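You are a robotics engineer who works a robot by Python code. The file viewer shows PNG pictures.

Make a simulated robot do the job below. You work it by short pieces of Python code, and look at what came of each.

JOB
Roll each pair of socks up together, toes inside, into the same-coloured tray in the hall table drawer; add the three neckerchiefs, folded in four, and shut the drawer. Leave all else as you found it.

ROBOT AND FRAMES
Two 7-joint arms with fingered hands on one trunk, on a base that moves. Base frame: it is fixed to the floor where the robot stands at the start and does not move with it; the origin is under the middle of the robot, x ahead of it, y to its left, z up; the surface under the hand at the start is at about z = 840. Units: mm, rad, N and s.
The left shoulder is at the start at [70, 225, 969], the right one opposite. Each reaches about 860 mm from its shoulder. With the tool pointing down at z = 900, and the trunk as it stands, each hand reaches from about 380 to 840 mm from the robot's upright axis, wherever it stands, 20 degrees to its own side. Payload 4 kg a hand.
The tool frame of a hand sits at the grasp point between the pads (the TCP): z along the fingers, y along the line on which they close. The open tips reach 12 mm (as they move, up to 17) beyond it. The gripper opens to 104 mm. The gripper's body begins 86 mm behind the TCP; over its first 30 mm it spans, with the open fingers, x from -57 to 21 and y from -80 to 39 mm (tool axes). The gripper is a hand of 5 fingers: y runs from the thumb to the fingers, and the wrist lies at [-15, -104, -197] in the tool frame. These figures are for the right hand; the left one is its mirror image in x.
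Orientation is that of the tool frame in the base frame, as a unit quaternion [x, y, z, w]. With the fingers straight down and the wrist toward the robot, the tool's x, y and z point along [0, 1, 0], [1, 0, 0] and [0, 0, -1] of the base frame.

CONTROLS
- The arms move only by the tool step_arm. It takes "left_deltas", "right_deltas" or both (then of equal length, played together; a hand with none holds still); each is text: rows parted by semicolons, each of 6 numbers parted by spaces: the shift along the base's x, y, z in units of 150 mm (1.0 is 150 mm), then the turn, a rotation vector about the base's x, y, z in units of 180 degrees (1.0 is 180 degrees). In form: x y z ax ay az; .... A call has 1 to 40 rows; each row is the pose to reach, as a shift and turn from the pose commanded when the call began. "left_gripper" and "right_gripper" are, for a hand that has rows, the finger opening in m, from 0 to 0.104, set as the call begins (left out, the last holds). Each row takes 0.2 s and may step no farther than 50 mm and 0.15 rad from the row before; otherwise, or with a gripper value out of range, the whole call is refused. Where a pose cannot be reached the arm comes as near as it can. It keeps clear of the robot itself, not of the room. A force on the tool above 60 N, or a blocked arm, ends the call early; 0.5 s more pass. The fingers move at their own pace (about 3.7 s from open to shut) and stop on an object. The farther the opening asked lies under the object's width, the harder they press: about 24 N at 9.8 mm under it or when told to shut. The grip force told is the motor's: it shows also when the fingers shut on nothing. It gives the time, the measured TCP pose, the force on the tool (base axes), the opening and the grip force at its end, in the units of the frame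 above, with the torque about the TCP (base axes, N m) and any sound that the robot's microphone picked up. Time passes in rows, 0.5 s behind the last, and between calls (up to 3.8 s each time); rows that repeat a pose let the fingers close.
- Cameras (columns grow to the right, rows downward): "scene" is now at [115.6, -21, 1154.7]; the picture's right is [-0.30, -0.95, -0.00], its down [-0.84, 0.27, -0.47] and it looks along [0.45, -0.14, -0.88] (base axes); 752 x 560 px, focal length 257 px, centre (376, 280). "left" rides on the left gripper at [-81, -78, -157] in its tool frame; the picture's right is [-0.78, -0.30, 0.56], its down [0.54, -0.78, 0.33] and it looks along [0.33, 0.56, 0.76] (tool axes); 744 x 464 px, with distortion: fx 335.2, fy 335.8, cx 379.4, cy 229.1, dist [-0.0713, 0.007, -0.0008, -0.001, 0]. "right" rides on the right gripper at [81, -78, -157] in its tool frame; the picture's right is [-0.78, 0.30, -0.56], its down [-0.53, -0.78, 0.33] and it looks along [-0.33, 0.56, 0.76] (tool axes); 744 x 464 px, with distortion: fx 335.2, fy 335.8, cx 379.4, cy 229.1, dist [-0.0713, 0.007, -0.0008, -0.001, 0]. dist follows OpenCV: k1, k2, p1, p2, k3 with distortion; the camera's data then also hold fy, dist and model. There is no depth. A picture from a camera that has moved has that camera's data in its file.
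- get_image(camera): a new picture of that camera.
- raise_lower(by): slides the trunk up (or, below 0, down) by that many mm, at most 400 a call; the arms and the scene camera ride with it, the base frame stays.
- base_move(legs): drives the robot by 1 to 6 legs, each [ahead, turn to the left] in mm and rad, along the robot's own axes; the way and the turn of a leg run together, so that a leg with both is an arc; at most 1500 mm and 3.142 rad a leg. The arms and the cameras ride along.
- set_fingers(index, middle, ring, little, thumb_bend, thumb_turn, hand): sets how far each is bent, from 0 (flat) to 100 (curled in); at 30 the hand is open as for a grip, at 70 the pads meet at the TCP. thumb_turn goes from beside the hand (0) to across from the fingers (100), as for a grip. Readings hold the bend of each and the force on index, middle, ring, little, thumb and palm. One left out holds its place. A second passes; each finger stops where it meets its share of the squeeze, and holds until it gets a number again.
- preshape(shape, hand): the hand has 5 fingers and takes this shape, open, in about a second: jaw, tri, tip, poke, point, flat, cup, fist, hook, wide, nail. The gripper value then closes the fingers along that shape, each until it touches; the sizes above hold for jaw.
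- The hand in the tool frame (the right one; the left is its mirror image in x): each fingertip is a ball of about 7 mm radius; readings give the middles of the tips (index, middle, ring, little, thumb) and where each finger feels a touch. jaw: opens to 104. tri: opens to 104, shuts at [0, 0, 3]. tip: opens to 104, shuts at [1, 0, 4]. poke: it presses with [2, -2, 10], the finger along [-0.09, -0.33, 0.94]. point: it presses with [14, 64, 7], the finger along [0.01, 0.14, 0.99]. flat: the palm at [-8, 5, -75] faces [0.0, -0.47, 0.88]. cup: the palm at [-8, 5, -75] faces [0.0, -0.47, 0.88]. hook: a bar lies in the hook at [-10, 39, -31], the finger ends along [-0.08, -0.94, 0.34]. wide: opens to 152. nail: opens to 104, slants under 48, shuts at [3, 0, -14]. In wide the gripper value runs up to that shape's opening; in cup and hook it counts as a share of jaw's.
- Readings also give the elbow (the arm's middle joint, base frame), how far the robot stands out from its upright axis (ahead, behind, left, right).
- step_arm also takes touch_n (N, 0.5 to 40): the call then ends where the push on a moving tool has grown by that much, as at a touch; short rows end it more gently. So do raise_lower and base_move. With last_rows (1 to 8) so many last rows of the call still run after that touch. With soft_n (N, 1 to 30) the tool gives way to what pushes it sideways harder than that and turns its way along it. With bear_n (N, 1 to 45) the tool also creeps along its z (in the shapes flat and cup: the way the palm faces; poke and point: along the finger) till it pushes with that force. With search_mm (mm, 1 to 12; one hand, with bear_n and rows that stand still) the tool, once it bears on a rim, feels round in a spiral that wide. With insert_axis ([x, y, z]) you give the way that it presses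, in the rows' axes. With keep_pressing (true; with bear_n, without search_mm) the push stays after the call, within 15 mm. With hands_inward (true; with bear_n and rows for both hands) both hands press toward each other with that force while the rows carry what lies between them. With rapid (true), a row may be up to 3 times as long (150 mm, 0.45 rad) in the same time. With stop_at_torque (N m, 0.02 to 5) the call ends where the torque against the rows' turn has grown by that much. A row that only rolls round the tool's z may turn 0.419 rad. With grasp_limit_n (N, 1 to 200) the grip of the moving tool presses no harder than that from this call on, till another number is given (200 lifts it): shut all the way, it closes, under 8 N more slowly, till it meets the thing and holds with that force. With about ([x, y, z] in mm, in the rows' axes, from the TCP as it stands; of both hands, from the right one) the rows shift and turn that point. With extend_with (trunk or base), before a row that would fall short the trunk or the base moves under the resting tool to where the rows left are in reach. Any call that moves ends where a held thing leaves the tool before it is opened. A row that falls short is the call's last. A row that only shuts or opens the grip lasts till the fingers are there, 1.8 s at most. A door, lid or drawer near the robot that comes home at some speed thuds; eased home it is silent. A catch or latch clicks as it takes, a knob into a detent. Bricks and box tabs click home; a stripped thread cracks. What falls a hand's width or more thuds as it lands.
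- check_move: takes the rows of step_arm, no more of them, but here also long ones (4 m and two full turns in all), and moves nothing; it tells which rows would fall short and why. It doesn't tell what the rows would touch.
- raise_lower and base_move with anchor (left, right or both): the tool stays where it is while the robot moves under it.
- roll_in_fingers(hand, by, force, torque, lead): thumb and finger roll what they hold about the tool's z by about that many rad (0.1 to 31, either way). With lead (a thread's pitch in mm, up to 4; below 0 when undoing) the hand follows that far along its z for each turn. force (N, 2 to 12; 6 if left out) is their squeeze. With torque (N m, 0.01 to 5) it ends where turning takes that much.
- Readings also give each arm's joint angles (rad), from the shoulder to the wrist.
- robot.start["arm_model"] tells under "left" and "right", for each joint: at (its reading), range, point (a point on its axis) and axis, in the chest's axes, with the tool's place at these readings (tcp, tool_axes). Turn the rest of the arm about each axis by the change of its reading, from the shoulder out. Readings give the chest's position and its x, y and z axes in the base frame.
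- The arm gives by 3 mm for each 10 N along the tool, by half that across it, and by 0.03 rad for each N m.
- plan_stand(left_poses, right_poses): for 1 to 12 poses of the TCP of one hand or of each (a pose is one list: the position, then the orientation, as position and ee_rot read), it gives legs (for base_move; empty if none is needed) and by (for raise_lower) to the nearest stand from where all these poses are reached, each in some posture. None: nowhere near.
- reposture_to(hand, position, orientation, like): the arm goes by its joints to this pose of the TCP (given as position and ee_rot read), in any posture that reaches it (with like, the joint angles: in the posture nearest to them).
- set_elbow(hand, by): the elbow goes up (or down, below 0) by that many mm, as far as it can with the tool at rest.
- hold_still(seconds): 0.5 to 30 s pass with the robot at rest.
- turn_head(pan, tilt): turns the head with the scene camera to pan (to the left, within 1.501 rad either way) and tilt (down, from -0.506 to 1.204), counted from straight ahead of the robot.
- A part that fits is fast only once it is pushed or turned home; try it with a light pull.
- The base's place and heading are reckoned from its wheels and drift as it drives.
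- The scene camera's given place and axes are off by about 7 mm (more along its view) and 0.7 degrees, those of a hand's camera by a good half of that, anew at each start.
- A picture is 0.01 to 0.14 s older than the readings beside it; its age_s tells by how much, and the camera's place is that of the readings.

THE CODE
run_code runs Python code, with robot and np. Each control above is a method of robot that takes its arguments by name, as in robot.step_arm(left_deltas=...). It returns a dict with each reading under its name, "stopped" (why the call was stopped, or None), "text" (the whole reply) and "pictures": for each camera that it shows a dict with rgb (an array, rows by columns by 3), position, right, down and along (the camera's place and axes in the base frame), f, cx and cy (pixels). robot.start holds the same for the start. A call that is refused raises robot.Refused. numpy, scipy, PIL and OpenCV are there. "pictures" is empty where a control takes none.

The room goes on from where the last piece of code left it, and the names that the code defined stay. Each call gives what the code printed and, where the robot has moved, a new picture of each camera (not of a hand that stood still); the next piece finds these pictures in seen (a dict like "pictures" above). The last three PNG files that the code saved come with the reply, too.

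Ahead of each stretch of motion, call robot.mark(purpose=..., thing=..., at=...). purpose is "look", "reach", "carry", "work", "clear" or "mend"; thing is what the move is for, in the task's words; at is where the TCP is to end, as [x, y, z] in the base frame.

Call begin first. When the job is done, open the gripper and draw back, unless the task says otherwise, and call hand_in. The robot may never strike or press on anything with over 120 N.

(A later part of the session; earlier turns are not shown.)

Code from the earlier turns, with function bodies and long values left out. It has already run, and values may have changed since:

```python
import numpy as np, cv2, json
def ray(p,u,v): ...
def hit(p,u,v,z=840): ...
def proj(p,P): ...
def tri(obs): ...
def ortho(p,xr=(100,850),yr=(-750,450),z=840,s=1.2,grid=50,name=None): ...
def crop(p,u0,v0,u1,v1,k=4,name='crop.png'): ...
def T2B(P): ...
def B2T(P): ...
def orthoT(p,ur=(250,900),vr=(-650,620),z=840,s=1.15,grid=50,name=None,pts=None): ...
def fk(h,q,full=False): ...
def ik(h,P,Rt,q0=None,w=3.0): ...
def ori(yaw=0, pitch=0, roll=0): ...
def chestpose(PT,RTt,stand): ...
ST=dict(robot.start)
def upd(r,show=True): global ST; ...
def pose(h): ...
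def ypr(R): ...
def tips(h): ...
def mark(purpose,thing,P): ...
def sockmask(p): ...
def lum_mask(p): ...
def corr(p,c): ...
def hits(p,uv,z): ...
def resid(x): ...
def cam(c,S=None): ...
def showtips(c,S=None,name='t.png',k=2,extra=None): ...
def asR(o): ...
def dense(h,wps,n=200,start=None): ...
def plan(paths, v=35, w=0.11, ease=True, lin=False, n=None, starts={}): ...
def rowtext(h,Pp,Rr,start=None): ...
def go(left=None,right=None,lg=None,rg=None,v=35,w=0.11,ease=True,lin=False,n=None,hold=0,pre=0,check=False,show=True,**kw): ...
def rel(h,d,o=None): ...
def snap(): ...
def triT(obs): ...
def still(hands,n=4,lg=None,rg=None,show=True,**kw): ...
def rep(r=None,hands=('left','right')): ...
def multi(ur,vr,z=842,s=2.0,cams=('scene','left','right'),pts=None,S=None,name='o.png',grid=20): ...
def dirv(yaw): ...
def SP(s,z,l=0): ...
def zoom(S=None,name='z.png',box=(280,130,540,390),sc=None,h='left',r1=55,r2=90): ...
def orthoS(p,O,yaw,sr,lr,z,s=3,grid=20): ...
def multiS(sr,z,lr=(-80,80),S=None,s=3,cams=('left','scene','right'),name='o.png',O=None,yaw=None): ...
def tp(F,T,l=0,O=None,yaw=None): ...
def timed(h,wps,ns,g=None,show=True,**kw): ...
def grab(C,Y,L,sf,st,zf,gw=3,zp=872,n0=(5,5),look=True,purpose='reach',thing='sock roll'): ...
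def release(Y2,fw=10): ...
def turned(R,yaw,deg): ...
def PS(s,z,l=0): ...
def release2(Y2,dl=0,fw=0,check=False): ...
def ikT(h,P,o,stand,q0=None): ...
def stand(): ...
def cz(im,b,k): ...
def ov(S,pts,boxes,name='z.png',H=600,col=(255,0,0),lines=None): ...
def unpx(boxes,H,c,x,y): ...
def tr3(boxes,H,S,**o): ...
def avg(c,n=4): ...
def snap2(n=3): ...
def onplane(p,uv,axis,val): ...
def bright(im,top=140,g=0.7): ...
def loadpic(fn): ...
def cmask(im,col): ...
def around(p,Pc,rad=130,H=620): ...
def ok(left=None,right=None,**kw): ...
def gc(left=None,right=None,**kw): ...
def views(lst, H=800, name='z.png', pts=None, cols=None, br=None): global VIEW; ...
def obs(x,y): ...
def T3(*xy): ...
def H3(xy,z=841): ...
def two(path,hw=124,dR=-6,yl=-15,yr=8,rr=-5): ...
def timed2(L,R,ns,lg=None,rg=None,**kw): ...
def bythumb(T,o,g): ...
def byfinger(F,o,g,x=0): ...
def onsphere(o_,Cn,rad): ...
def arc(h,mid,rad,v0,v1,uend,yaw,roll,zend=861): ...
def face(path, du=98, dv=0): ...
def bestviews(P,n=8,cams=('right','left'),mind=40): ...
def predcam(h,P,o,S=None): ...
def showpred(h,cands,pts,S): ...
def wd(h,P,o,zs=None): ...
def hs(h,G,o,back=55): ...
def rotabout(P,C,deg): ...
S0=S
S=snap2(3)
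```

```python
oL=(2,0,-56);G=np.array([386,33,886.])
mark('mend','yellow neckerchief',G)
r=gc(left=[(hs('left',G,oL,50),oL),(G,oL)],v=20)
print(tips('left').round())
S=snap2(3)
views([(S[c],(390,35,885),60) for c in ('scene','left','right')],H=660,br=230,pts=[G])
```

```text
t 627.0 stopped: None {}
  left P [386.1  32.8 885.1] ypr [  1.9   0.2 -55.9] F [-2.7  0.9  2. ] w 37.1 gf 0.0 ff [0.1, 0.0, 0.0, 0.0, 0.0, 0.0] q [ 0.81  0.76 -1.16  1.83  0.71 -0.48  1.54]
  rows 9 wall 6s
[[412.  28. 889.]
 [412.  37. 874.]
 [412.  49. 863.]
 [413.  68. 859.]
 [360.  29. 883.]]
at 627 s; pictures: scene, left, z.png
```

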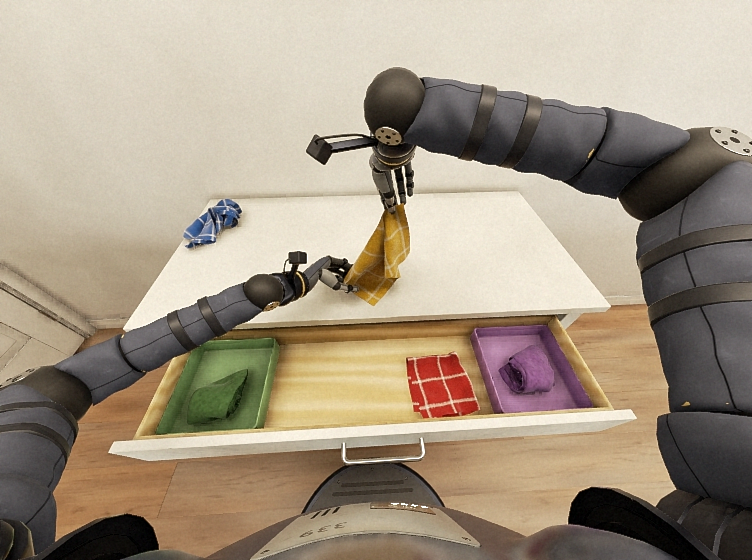

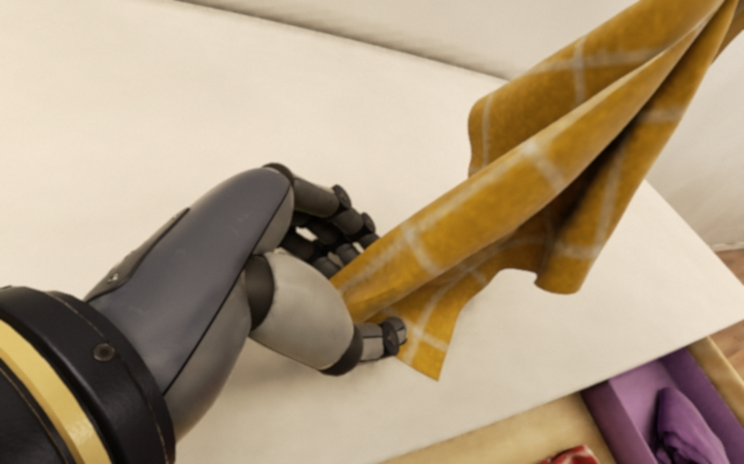

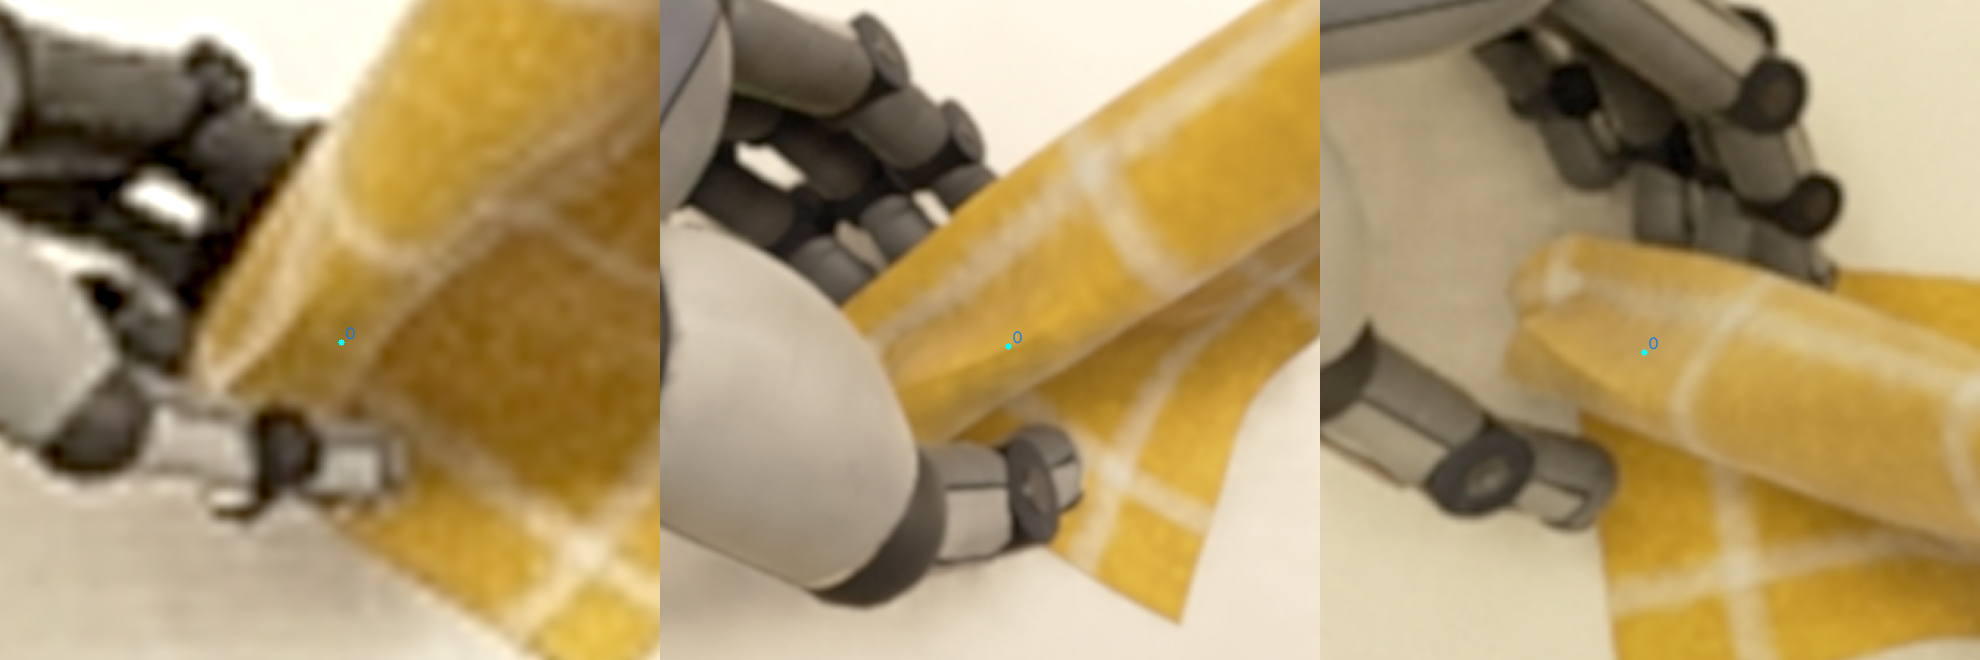

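```python
r=still(['left'],n=7,lg=0)
print(tips('left').round(1).tolist())
WL=[];WR=[]
for f,th,zl in ((0.33,44,925),(0.66,66,965),(1,85,992)):
    uc=396-76*f;vc=-8+16*f;R_=212+2*f;du=19*(1-f)+2
    dv=R_*np.sin(np.radians(th));dz=R_*np.cos(np.radians(th))
    WL.append(((uc-du/2,vc+dv/2,zl),(2-2*f,0,-56*(1-f))))
    WR.append(((uc+du/2,vc-dv/2,zl+dz),(8-6*f,0,-12*(1-f))))
print([np.round(w[0]).tolist() for w in WR])
mark('work','yellow neckerchief',WL[-1][0])
r=gc(left=WL,right=WR,v=18,w=0.1)
S=snap2(2)
views([(S[c],(320,10,935),170) for c in ('scene','left','right')],H=660,br=230)
```

```text
t 630.2 stopped: None {'left_mean force': [-2.54, 1.64, 2.11], 'right_mean force': [-0.88, 0.84, -2.82]}
  left P [386.1  32.9 885.6] ypr [  1.9   0.1 -55.9] F [-2.9  0.8  2.2] w 0.0 gf 23.6 ff [0.1, 0.0, 0.0, 0.0, 0.0, 0.0] q [ 0.81  0.76 -1.16  1.83  0.71 -0.48  1.54]
  wall 13s
[[390.0, 25.8, 888.2], [388.6, 36.7, 873.6], [384.8, 48.4, 863.4], [387.1, 67.2, 856.4], [379.8, 29.9, 883.0]]
[[378.0, -77.0, 1078.0], [350.0, -95.0, 1052.0], [321.0, -99.0, 1011.0]]
t 633.0 stopped: None {}
  left P [318.2 113.8 991.9] ypr [ 0.3 -0.3 -0.2] F [ 0.4 -0.5  0.3] w 0.0 gf 24.2 ff [0.1, 0.0, 0.0, 0.1, 0.0, 0.1] q [ 1.4   0.7  -1.31  2.18  0.9  -1.66  1.36]
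  right P [ 320.4  -98.3 1010.3] ypr [ 2.2  0.3 -0. ] F [-1.6 -0.1  0. ] w 0.0 gf 23.7 ff [0.0, 0.0, 0.0, 0.0, 0.1, 0.0] q [ 1.66  0.71 -1.53  2.15  1.05 -1.51  1.4 ]
  rows 12 wall 13s
at 633 s; pictures: scene, right, left, z.png
```

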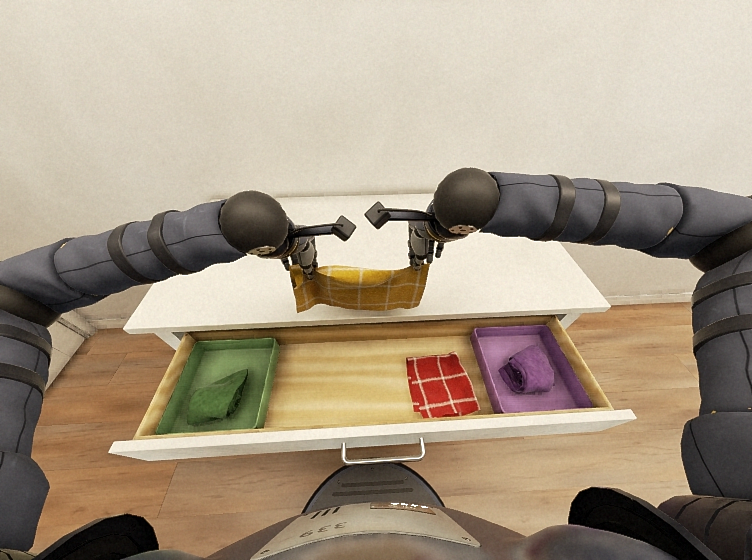

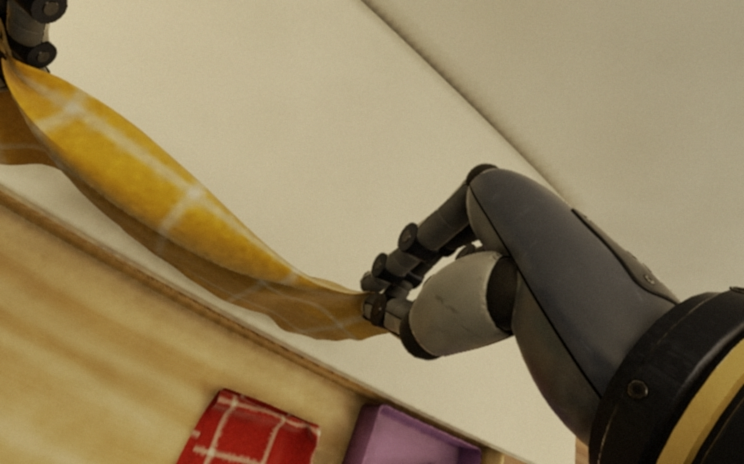

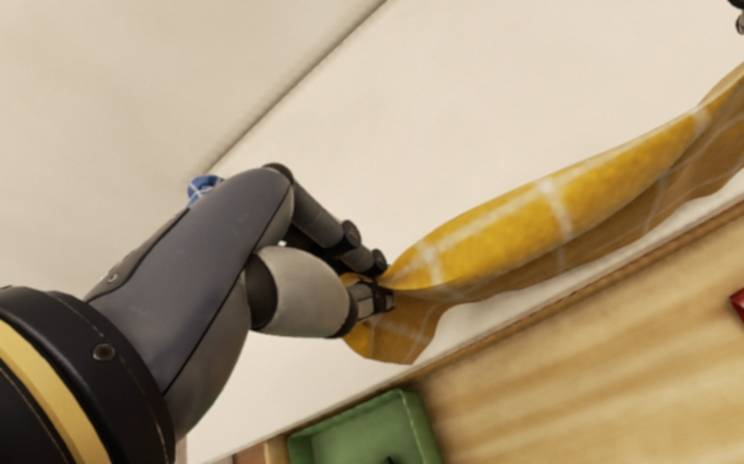

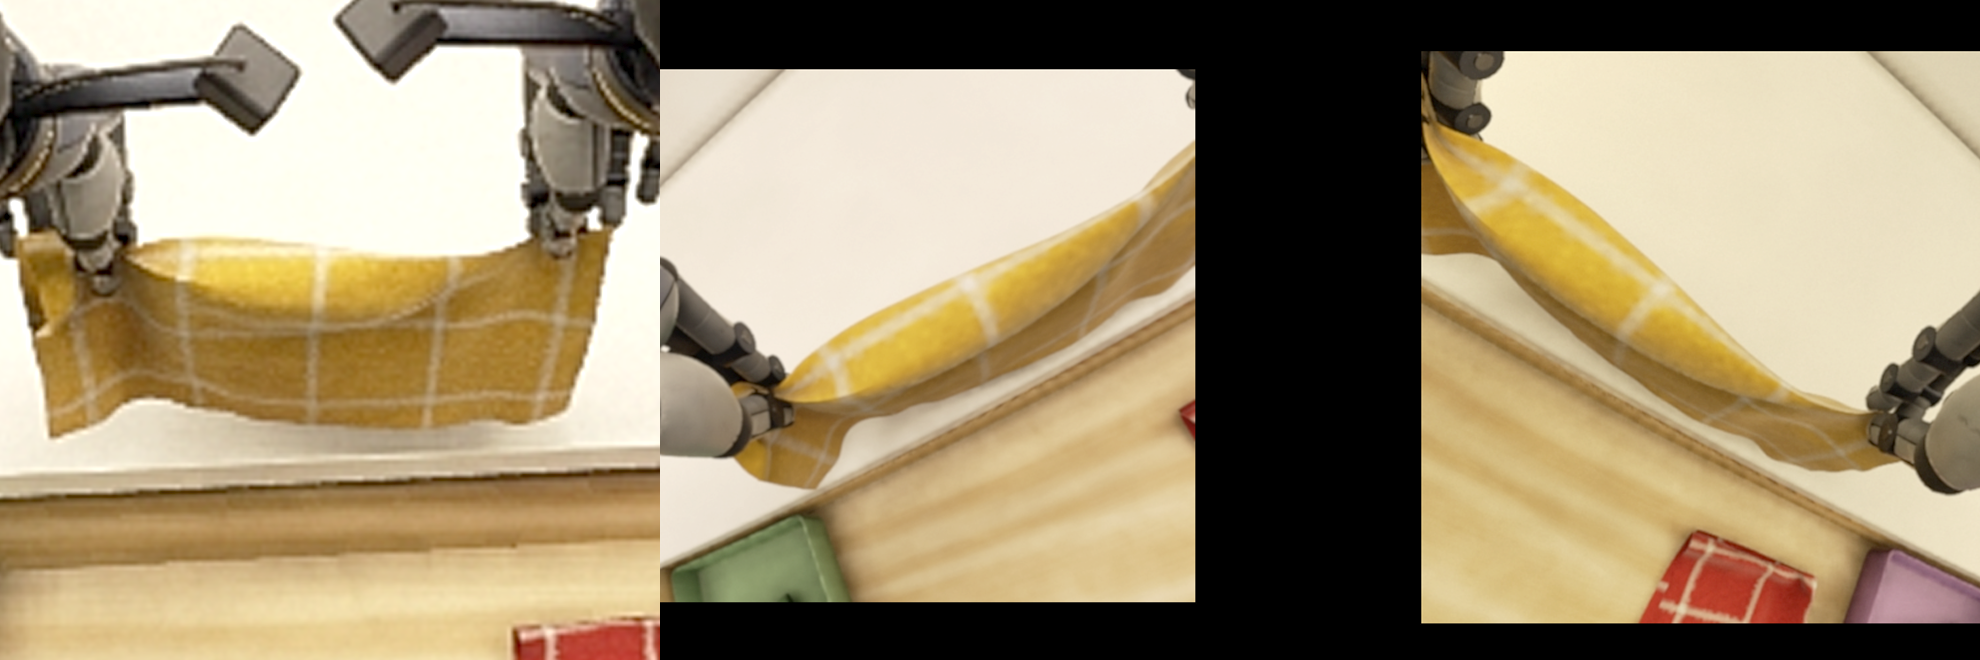

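```python
path=[(284,975,0,18),(274,938,0,18),(298,922,4,17),(350,900,11,12),(405,878,17,5),(447,865,19,0)]
WL=[((u,120,z),(0,0,0)) for u,z,du,dz in path];WR=[((u+du+2,-93,z+dz),(2,0,0)) for u,z,du,dz in path]
for i,d in enumerate((-4,-3,-1,0,0,0)):
    WL[i]=((WL[i][0][0],120+d,WL[i][0][2]),WL[i][1]);WR[i]=((WR[i][0][0],-92+d,WR[i][0][2]),WR[i][1])
mark('work','yellow neckerchief',WL[-1][0])
r=gc(left=WL,right=WR,v=20,w=0.1)
S=snap2(2)
multi((290,560),(-170,220),z=843,s=1.7,S=S)
```

```text
t 637.2 stopped: None {}
  left P [447.5 120.9 865.1] ypr [-0.2  0.3  0.2] F [-1.5  0.2  1.3] w 0.0 gf 24.2 ff [0.1, 0.0, 0.0, 0.1, 0.0, 0.0] q [ 1.25  0.58 -1.44  1.62  0.72 -1.24  1.14]
  right P [469.1 -92.2 865.2] ypr [ 1.7 -0.2  0. ] F [-1.2 -1.2 -0.6] w 0.0 gf 24.0 ff [0.0, 0.0, 0.0, 0.0, 0.1, 0.0] q [ 1.42  0.5  -1.68  1.51  0.84 -1.09  1.21]
  rows 16 wall 18s
at 637 s; pictures: scene, right, left, o.png
```

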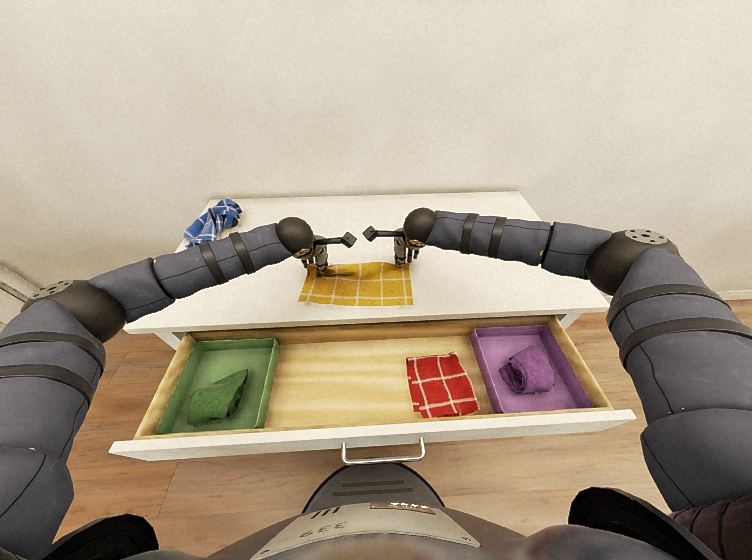

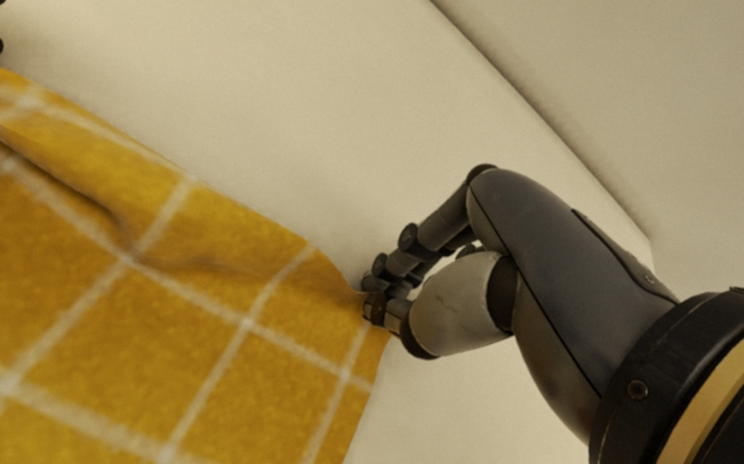

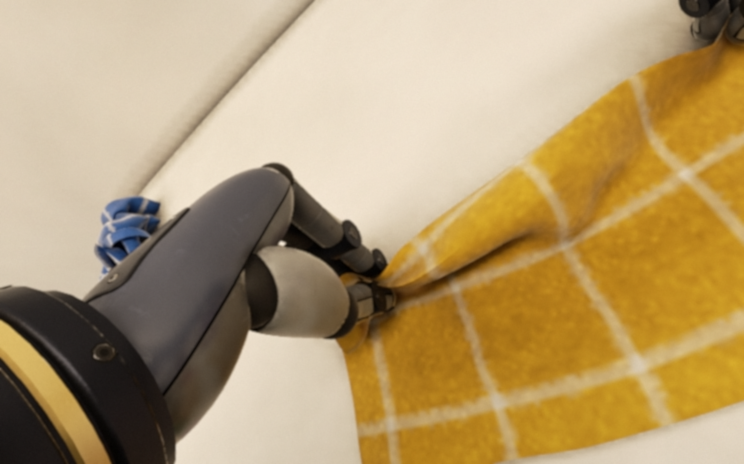

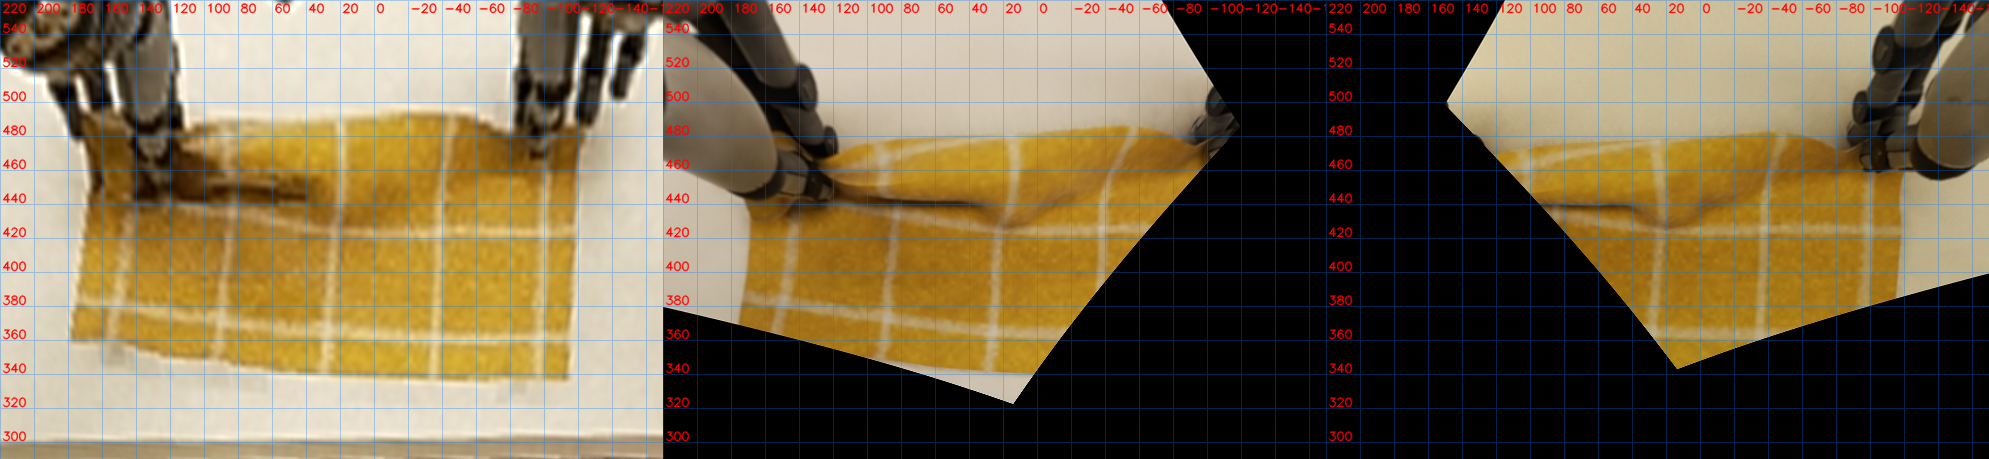

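```python
WL=[((449,121,866),(0,0,0)),((474,121,872),(0,0,0)),((495,118,895),(-8,0,0)),((470,110,945),(-45,-2,0))]
WR=[((470,-92,866),(2,0,0)),((486,-92,873),(2,0,0)),((490,-88,897),(10,0,0)),((410,-50,945),(45,-2,0))]
mark('clear','yellow neckerchief',WL[-1][0])
r=timed2(WL,WR,[2,3,3,7],lg=44,rg=44)
S=snap2(3)
multi((290,560),(-170,220),z=843,s=1.7,S=S)
```

```text
t 640.7 stopped: None {}
  left P [469.9 109.9 945.6] ypr [-45.   -2.    0.3] F [-0.9  0.3  0.5] w 43.7 gf 0.2 ff [0.0, 0.0, 0.1, 0.1, 0.1, 0.0] q [ 1.37  0.62 -1.35  1.44  1.38 -0.97  0.02]
  right P [409.1 -50.2 945.8] ypr [45.1 -1.9 -0.3] F [-2.2  0.1 -2. ] w 44.5 gf 0.0 ff [0.0, 0.0, 0.0, 0.0, 0.0, 0.0] q [ 1.53  0.63 -1.6   1.7   1.3  -0.87  0.36]
  wall 7s
at 641 s; pictures: scene, right, left, o.png
```

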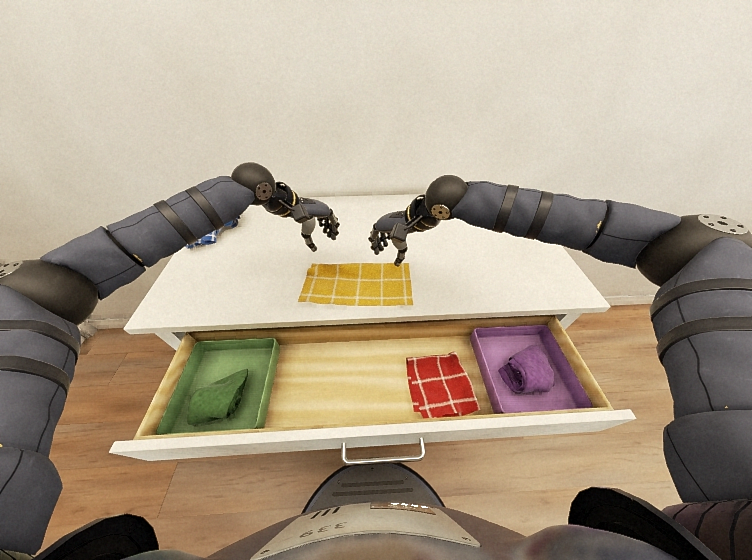

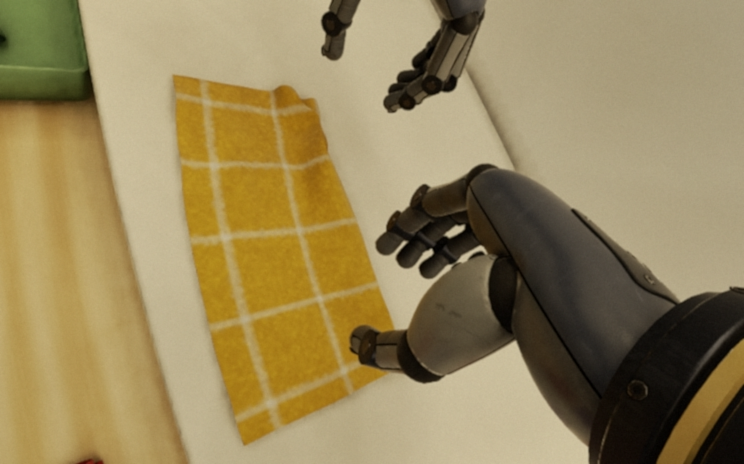

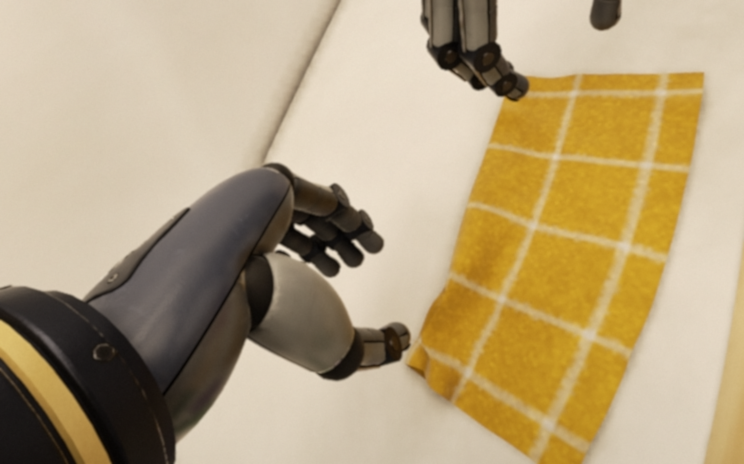

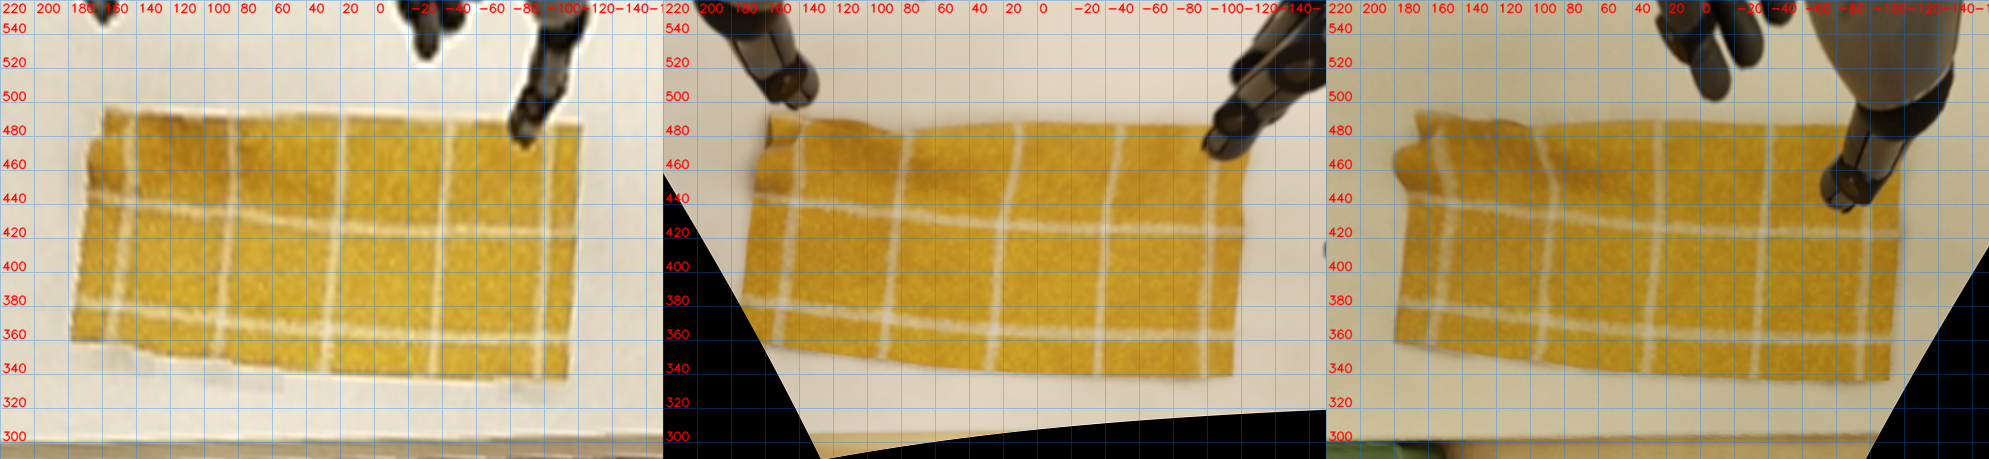

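```python
oLf=(-94,-0.3,0);oRf=(86,-0.3,0)
mark('reach','yellow neckerchief',(468,24,854))
r=gc(left=[((470,58,910),(-78,-1,0)),((468,25,872),oLf),((468,24,854.5),oLf)],right=[((378,0,910),(70,-1,0)),((370,30,872),oRf),((370,31,854.5),oRf)],v=25,w=0.11)
mark('work','yellow neckerchief',(468,24,853))
r=still(['left','right'],n=5,bear_n=10)
for h in ('left','right'): print(tips(h).round(1).tolist(),r.get(h+'_touch'))
```

```text
t 643.3 stopped: None {}
  left P [467.6  23.8 854. ] ypr [-94.   -0.2  -0.4] F [ 0.1 -0.2  0.5] w 43.7 gf 0.0 ff [0.0, 0.0, 0.0, 0.1, 0.0, 0.1] q [ 1.26  0.16 -1.23  0.7   1.77 -1.28 -1.24]
  right P [370.3  31.6 853.3] ypr [85.8 -0.1  0.4] F [-2.4 -1.5  0.5] w 44.5 gf 0.0 ff [0.0, 0.0, 0.1, 0.0, 0.0, 0.1] q [ 1.32  0.38 -1.55  1.39  1.73 -0.9  -0.63]
  rows 10 wall 5s
t 644.4 stopped: None {'left_mean force': [0.3, 0.18, 6.99], 'right_mean force': [-2.85, -0.85, 7.26]}
  left P [467.   23.4 852.3] ypr [-93.9  -0.2  -0.1] F [ 0.7  0.5 10.2] w 44.1 gf 0.1 ff [0.1, 0.0, 0.2, 0.0, 0.1, 0.0] q [ 1.26  0.15 -1.23  0.7   1.77 -1.27 -1.25]
  right P [370.3  32.  852.6] ypr [85.7  0.   0.1] F [-2.6 -1.6  9.4] w 45.2 gf 0.1 ff [0.0, 0.0, 0.0, 0.0, 0.0, 0.0] q [ 1.32  0.38 -1.55  1.38  1.72 -0.9  -0.63]
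  wall 5s
[[459.2, -5.8, 848.3], [476.3, -6.5, 848.3], [493.3, -8.6, 852.0], [507.1, -10.9, 864.8], [469.4, 52.8, 849.3]] None
[[366.9, 61.3, 848.0], [383.8, 60.2, 849.9], [400.1, 58.5, 852.5], [416.0, 59.9, 864.7], [368.1, 0.9, 849.7]] None
at 644 s; pictures: scene, right, left
```

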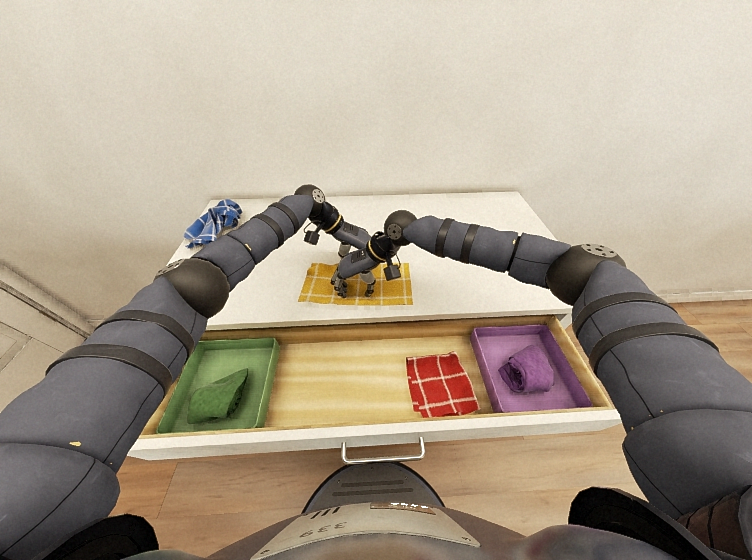

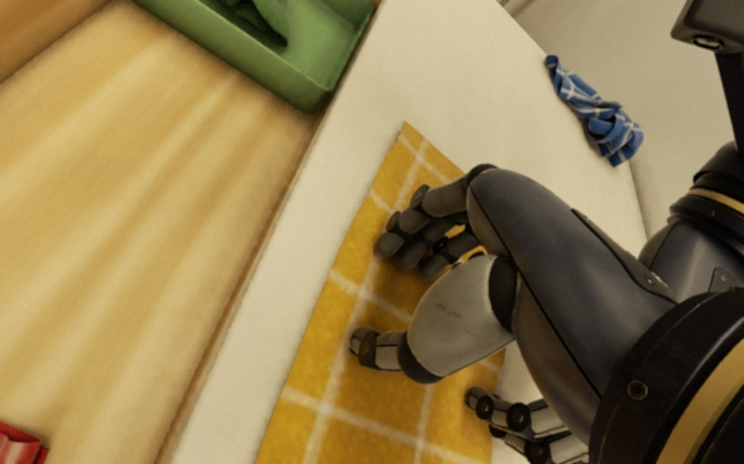

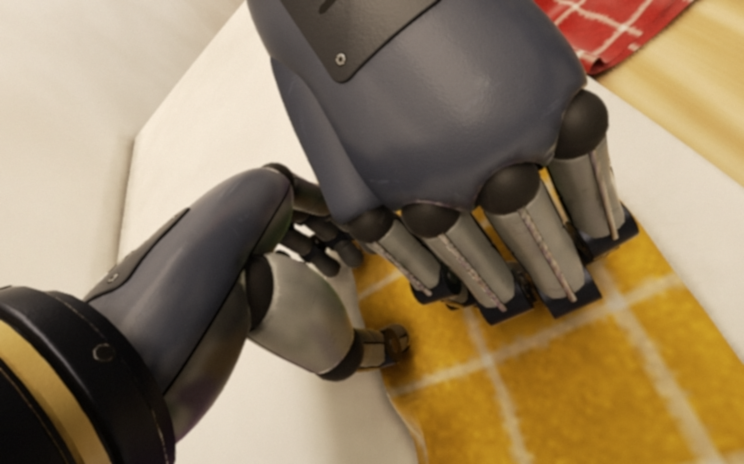

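```python
r=still(['left','right'],n=9,lg=0,rg=0,bear_n=9)
for h in ('left','right'): print(tips(h).round(1).tolist())
S=snap2(2)
multi((290,560),(-170,220),z=843,s=1.7,S=S)
```

```text
t 648.4 stopped: None {'left_mean force': [-1.38, 0.88, 8.9], 'right_mean force': [-2.53, 0.67, 8.85]}
  left P [466.2  22.9 853. ] ypr [-94.1  -0.5  -0. ] F [-3.   0.7 10.9] w 0.0 gf 24.3 ff [0.1, 0.1, 0.0, 0.1, 0.0, 0.1] q [ 1.26  0.15 -1.23  0.7   1.77 -1.27 -1.25]
  right P [369.5  32.1 852.7] ypr [85.8 -0.2  0. ] F [-2.3  0.5  8.3] w 0.0 gf 24.1 ff [0.0, 0.0, 0.1, 0.1, 0.1, 0.0] q [ 1.31  0.38 -1.55  1.38  1.72 -0.9  -0.64]
  wall 20s
[[458.9, 18.5, 848.3], [476.7, 16.4, 848.8], [493.8, 20.5, 853.3], [508.2, 16.8, 865.1], [467.2, 32.7, 849.1]]
[[363.5, 33.7, 848.9], [383.0, 32.4, 848.2], [397.3, 29.6, 851.9], [412.0, 29.6, 864.2], [369.6, 19.3, 849.5]]
at 648 s; pictures: scene, right, left, o.png
```

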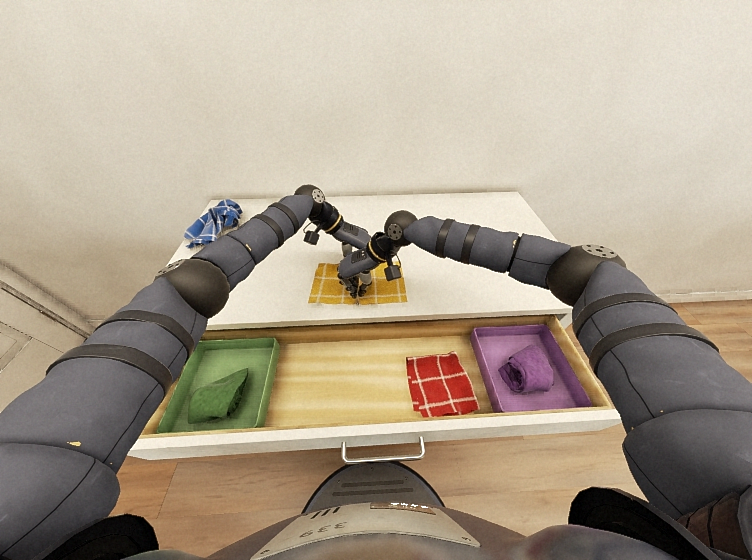

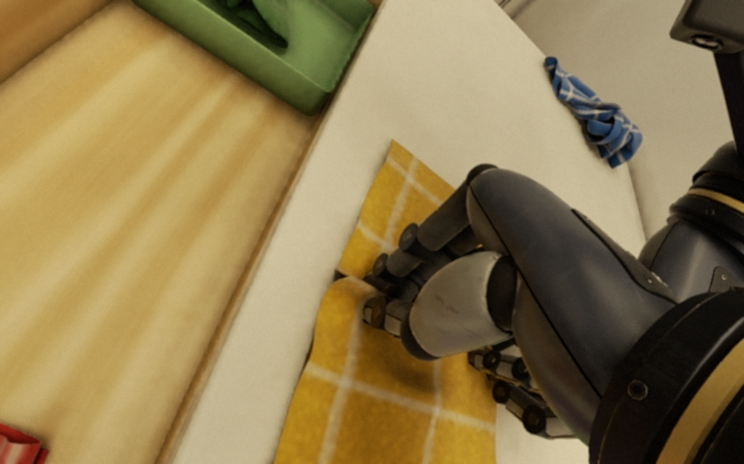

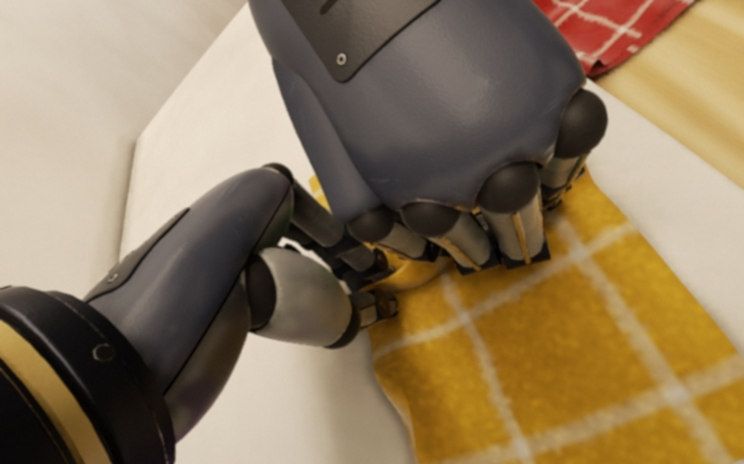

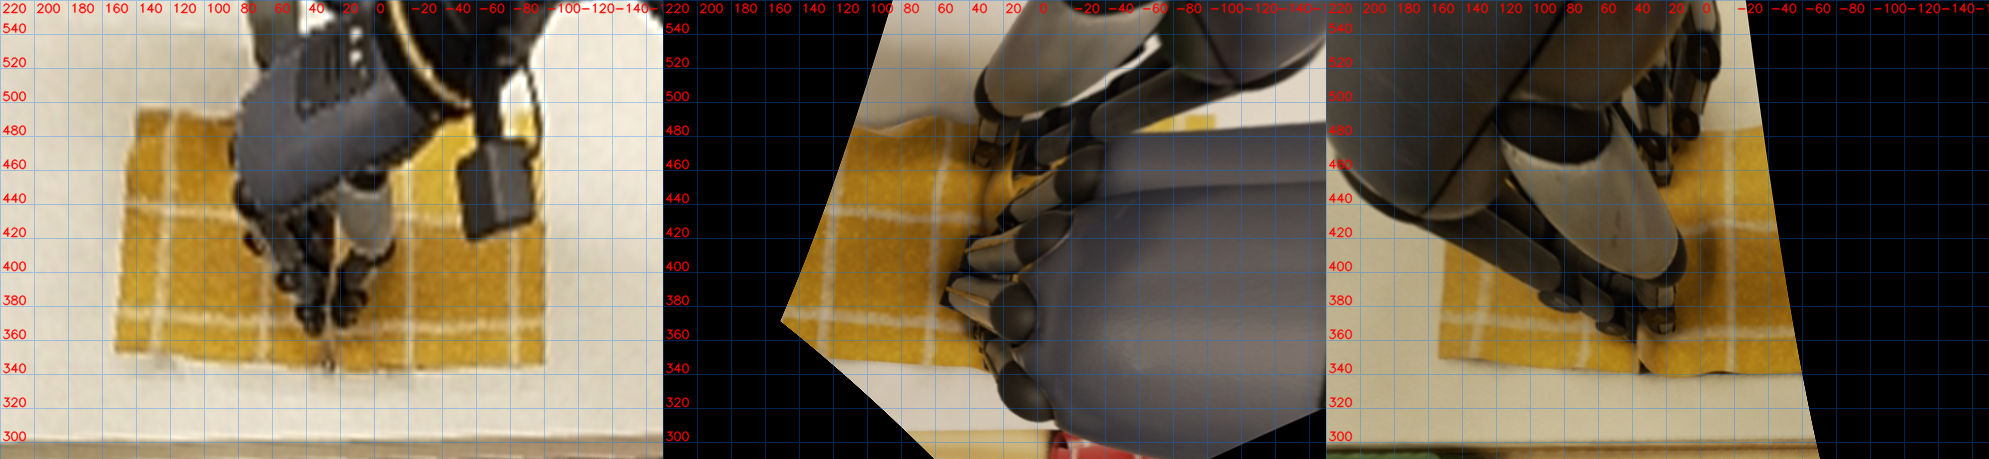

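```python
mark('carry','yellow neckerchief',(430,25,995))
WL=[((466,23,868),(-94,0,0)),((464,23,895),(-94,0,0))]
WR=[((370,32,868),(86,0,0)),((368.5,32,895),(86,0,0))]
r=gc(left=WL,right=WR,v=10,w=0.11)
if min(ST['left_grip_force'],ST['right_grip_force'])>15:
    WL=[((456,26,950),(-93,0,0)),((428,32,992),(-91,0,0))]
    WR=[((360.5,33,950),(87,0,0)),((332,35,992),(89,0,0))]
    r=gc(left=WL,right=WR,v=20,w=0.11)
S=snap2(2)
views([(S[c],(380,32,925),130) for c in ('scene','left','right')],H=660,br=230)
```

```text
t 650.1 stopped: None {}
  left P [465.8  23.7 888.9] ypr [-94.1   0.2  -0.2] F [-1.7 -0.2 -0.3] w 0.0 gf 24.2 ff [0.1, 0.0, 0.1, 0.0, 0.0, 0.0] q [ 1.3   0.19 -1.21  0.79  1.75 -1.31 -1.16]
  right P [369.2  31.4 888.9] ypr [86.4 -0.1  0.4] F [-3.   1.3 -3. ] w 0.0 gf 24.3 ff [0.1, 0.1, 0.0, 0.0, 0.1, 0.0] q [ 1.37  0.39 -1.52  1.42  1.74 -0.96 -0.6 ]
  rows 6 wall 8s
t 652.1 stopped: None {}
  left P [427.6  32.2 992.3] ypr [-91.   -0.   -0.3] F [ 0.1 -0.1 -0.3] w 0.0 gf 24.3 ff [0.0, 0.0, 0.0, 0.0, 0.0, 0.1] q [ 1.41  0.36 -1.19  1.16  1.78 -1.36 -0.84]
  right P [331.9  34.5 992.4] ypr [88.6  0.   0.1] F [-0.1  0.8 -2.6] w 0.0 gf 23.4 ff [0.1, 0.0, 0.0, 0.0, 0.1, 0.0] q [ 1.53  0.44 -1.45  1.61  1.8  -1.08 -0.44]
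  rows 8 wall 9s
at 652 s; pictures: scene, right, left, z.png
```

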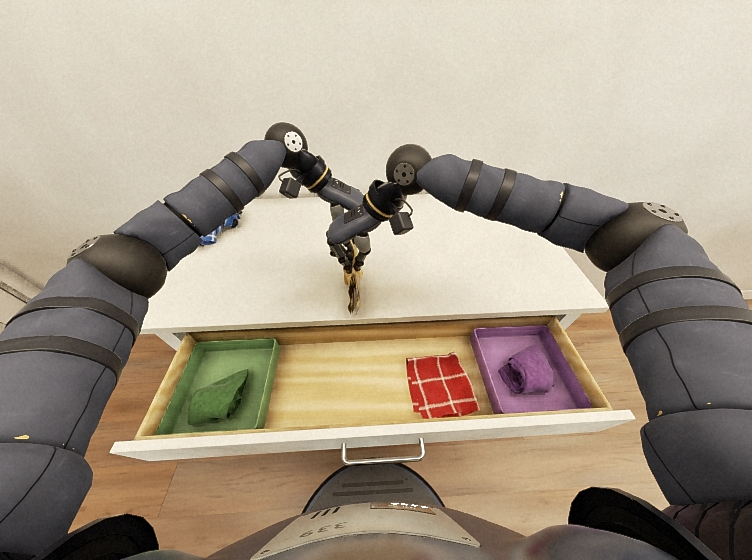

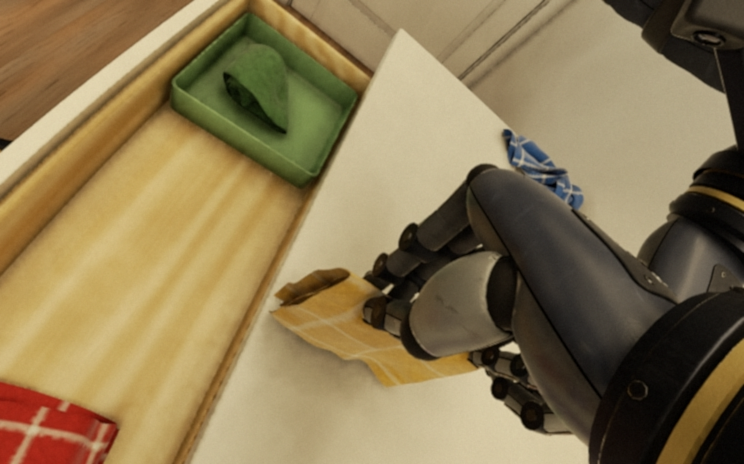

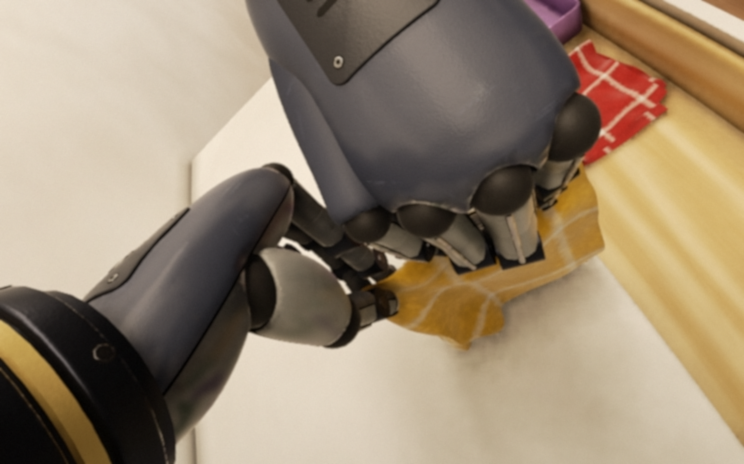

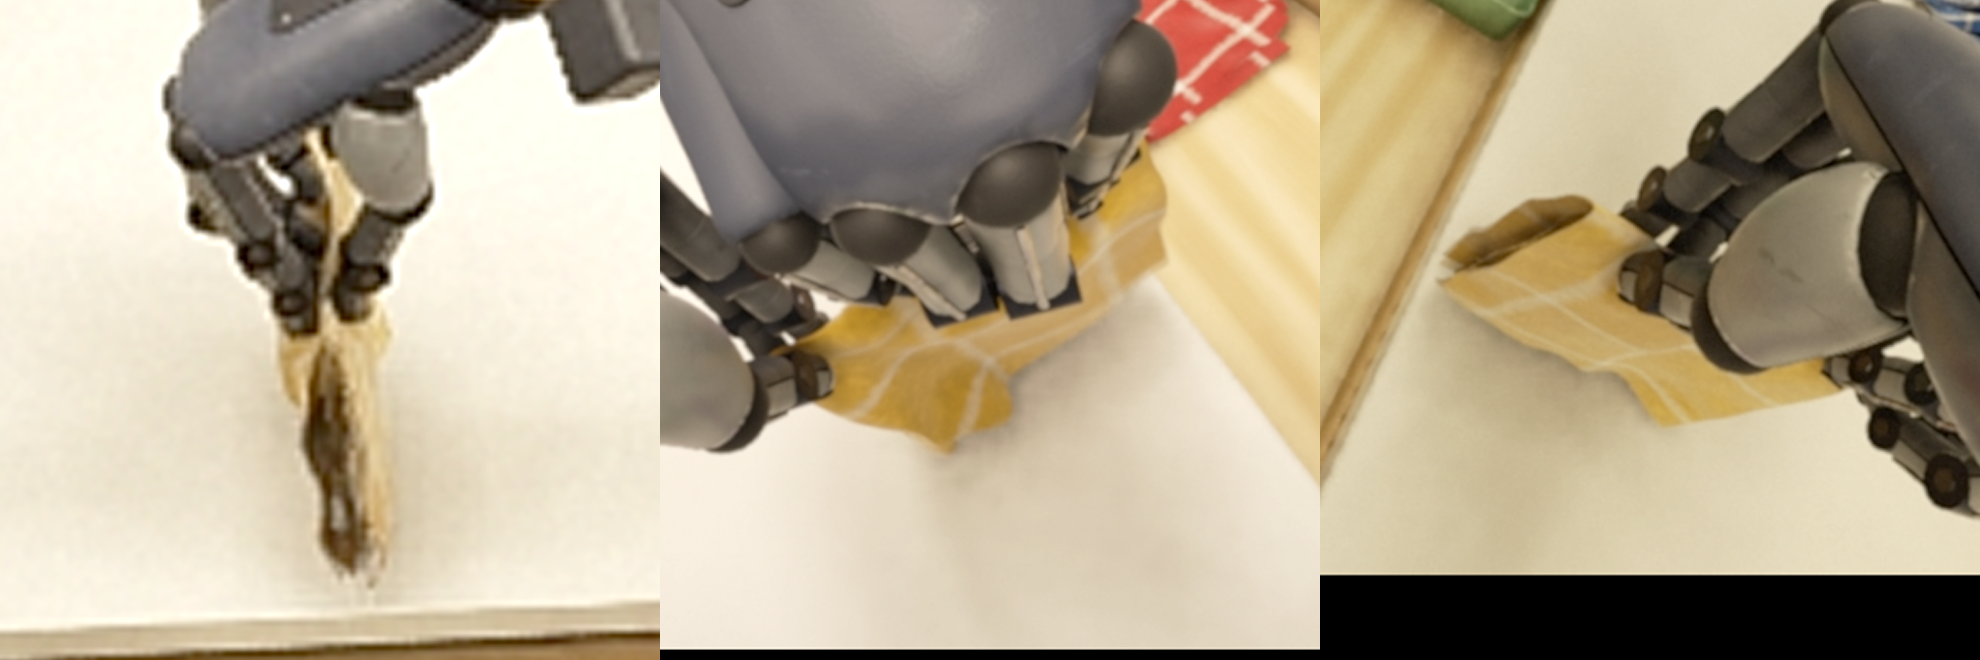

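```python
path=[(250,75,992,0,3),(168,128,962,0,6),(141,142,892,2,8),(138,108,836,5,8),(138,40,786,8,8),(138,-20,751,9,8),(138,-60,736,9,8)]
WL,WR=face(path,du=96,dv=-1)
mark('carry','yellow neckerchief',WR[-1][0])
r=gc(left=WL,right=WR,v=25,w=0.11)
S=snap2(2)
multi((70,330),(-160,220),z=716,s=1.7,S=S)
```

```text
t 657.5 stopped: None {}
  left P [233.3 -61.4 735.2] ypr [-90.1   8.7   8.1] F [0.  0.6 0.8] w 0.0 gf 23.8 ff [0.0, 0.0, 0.0, 0.0, 0.1, 0.0] q [ 0.91  0.32 -1.49  1.72  0.9  -1.02 -0.23]
  right P [138.2 -59.5 735.2] ypr [90.  -8.9 -8.2] F [-2.7  0.9 -0.9] w 0.0 gf 23.8 ff [0.0, 0.0, 0.0, 0.0, 0.0, 0.0] q [ 1.18  0.87 -2.09  2.14  0.51 -0.29  0.2 ]
  rows 23 wall 23s
at 657 s; pictures: scene, right, left, o.png
```

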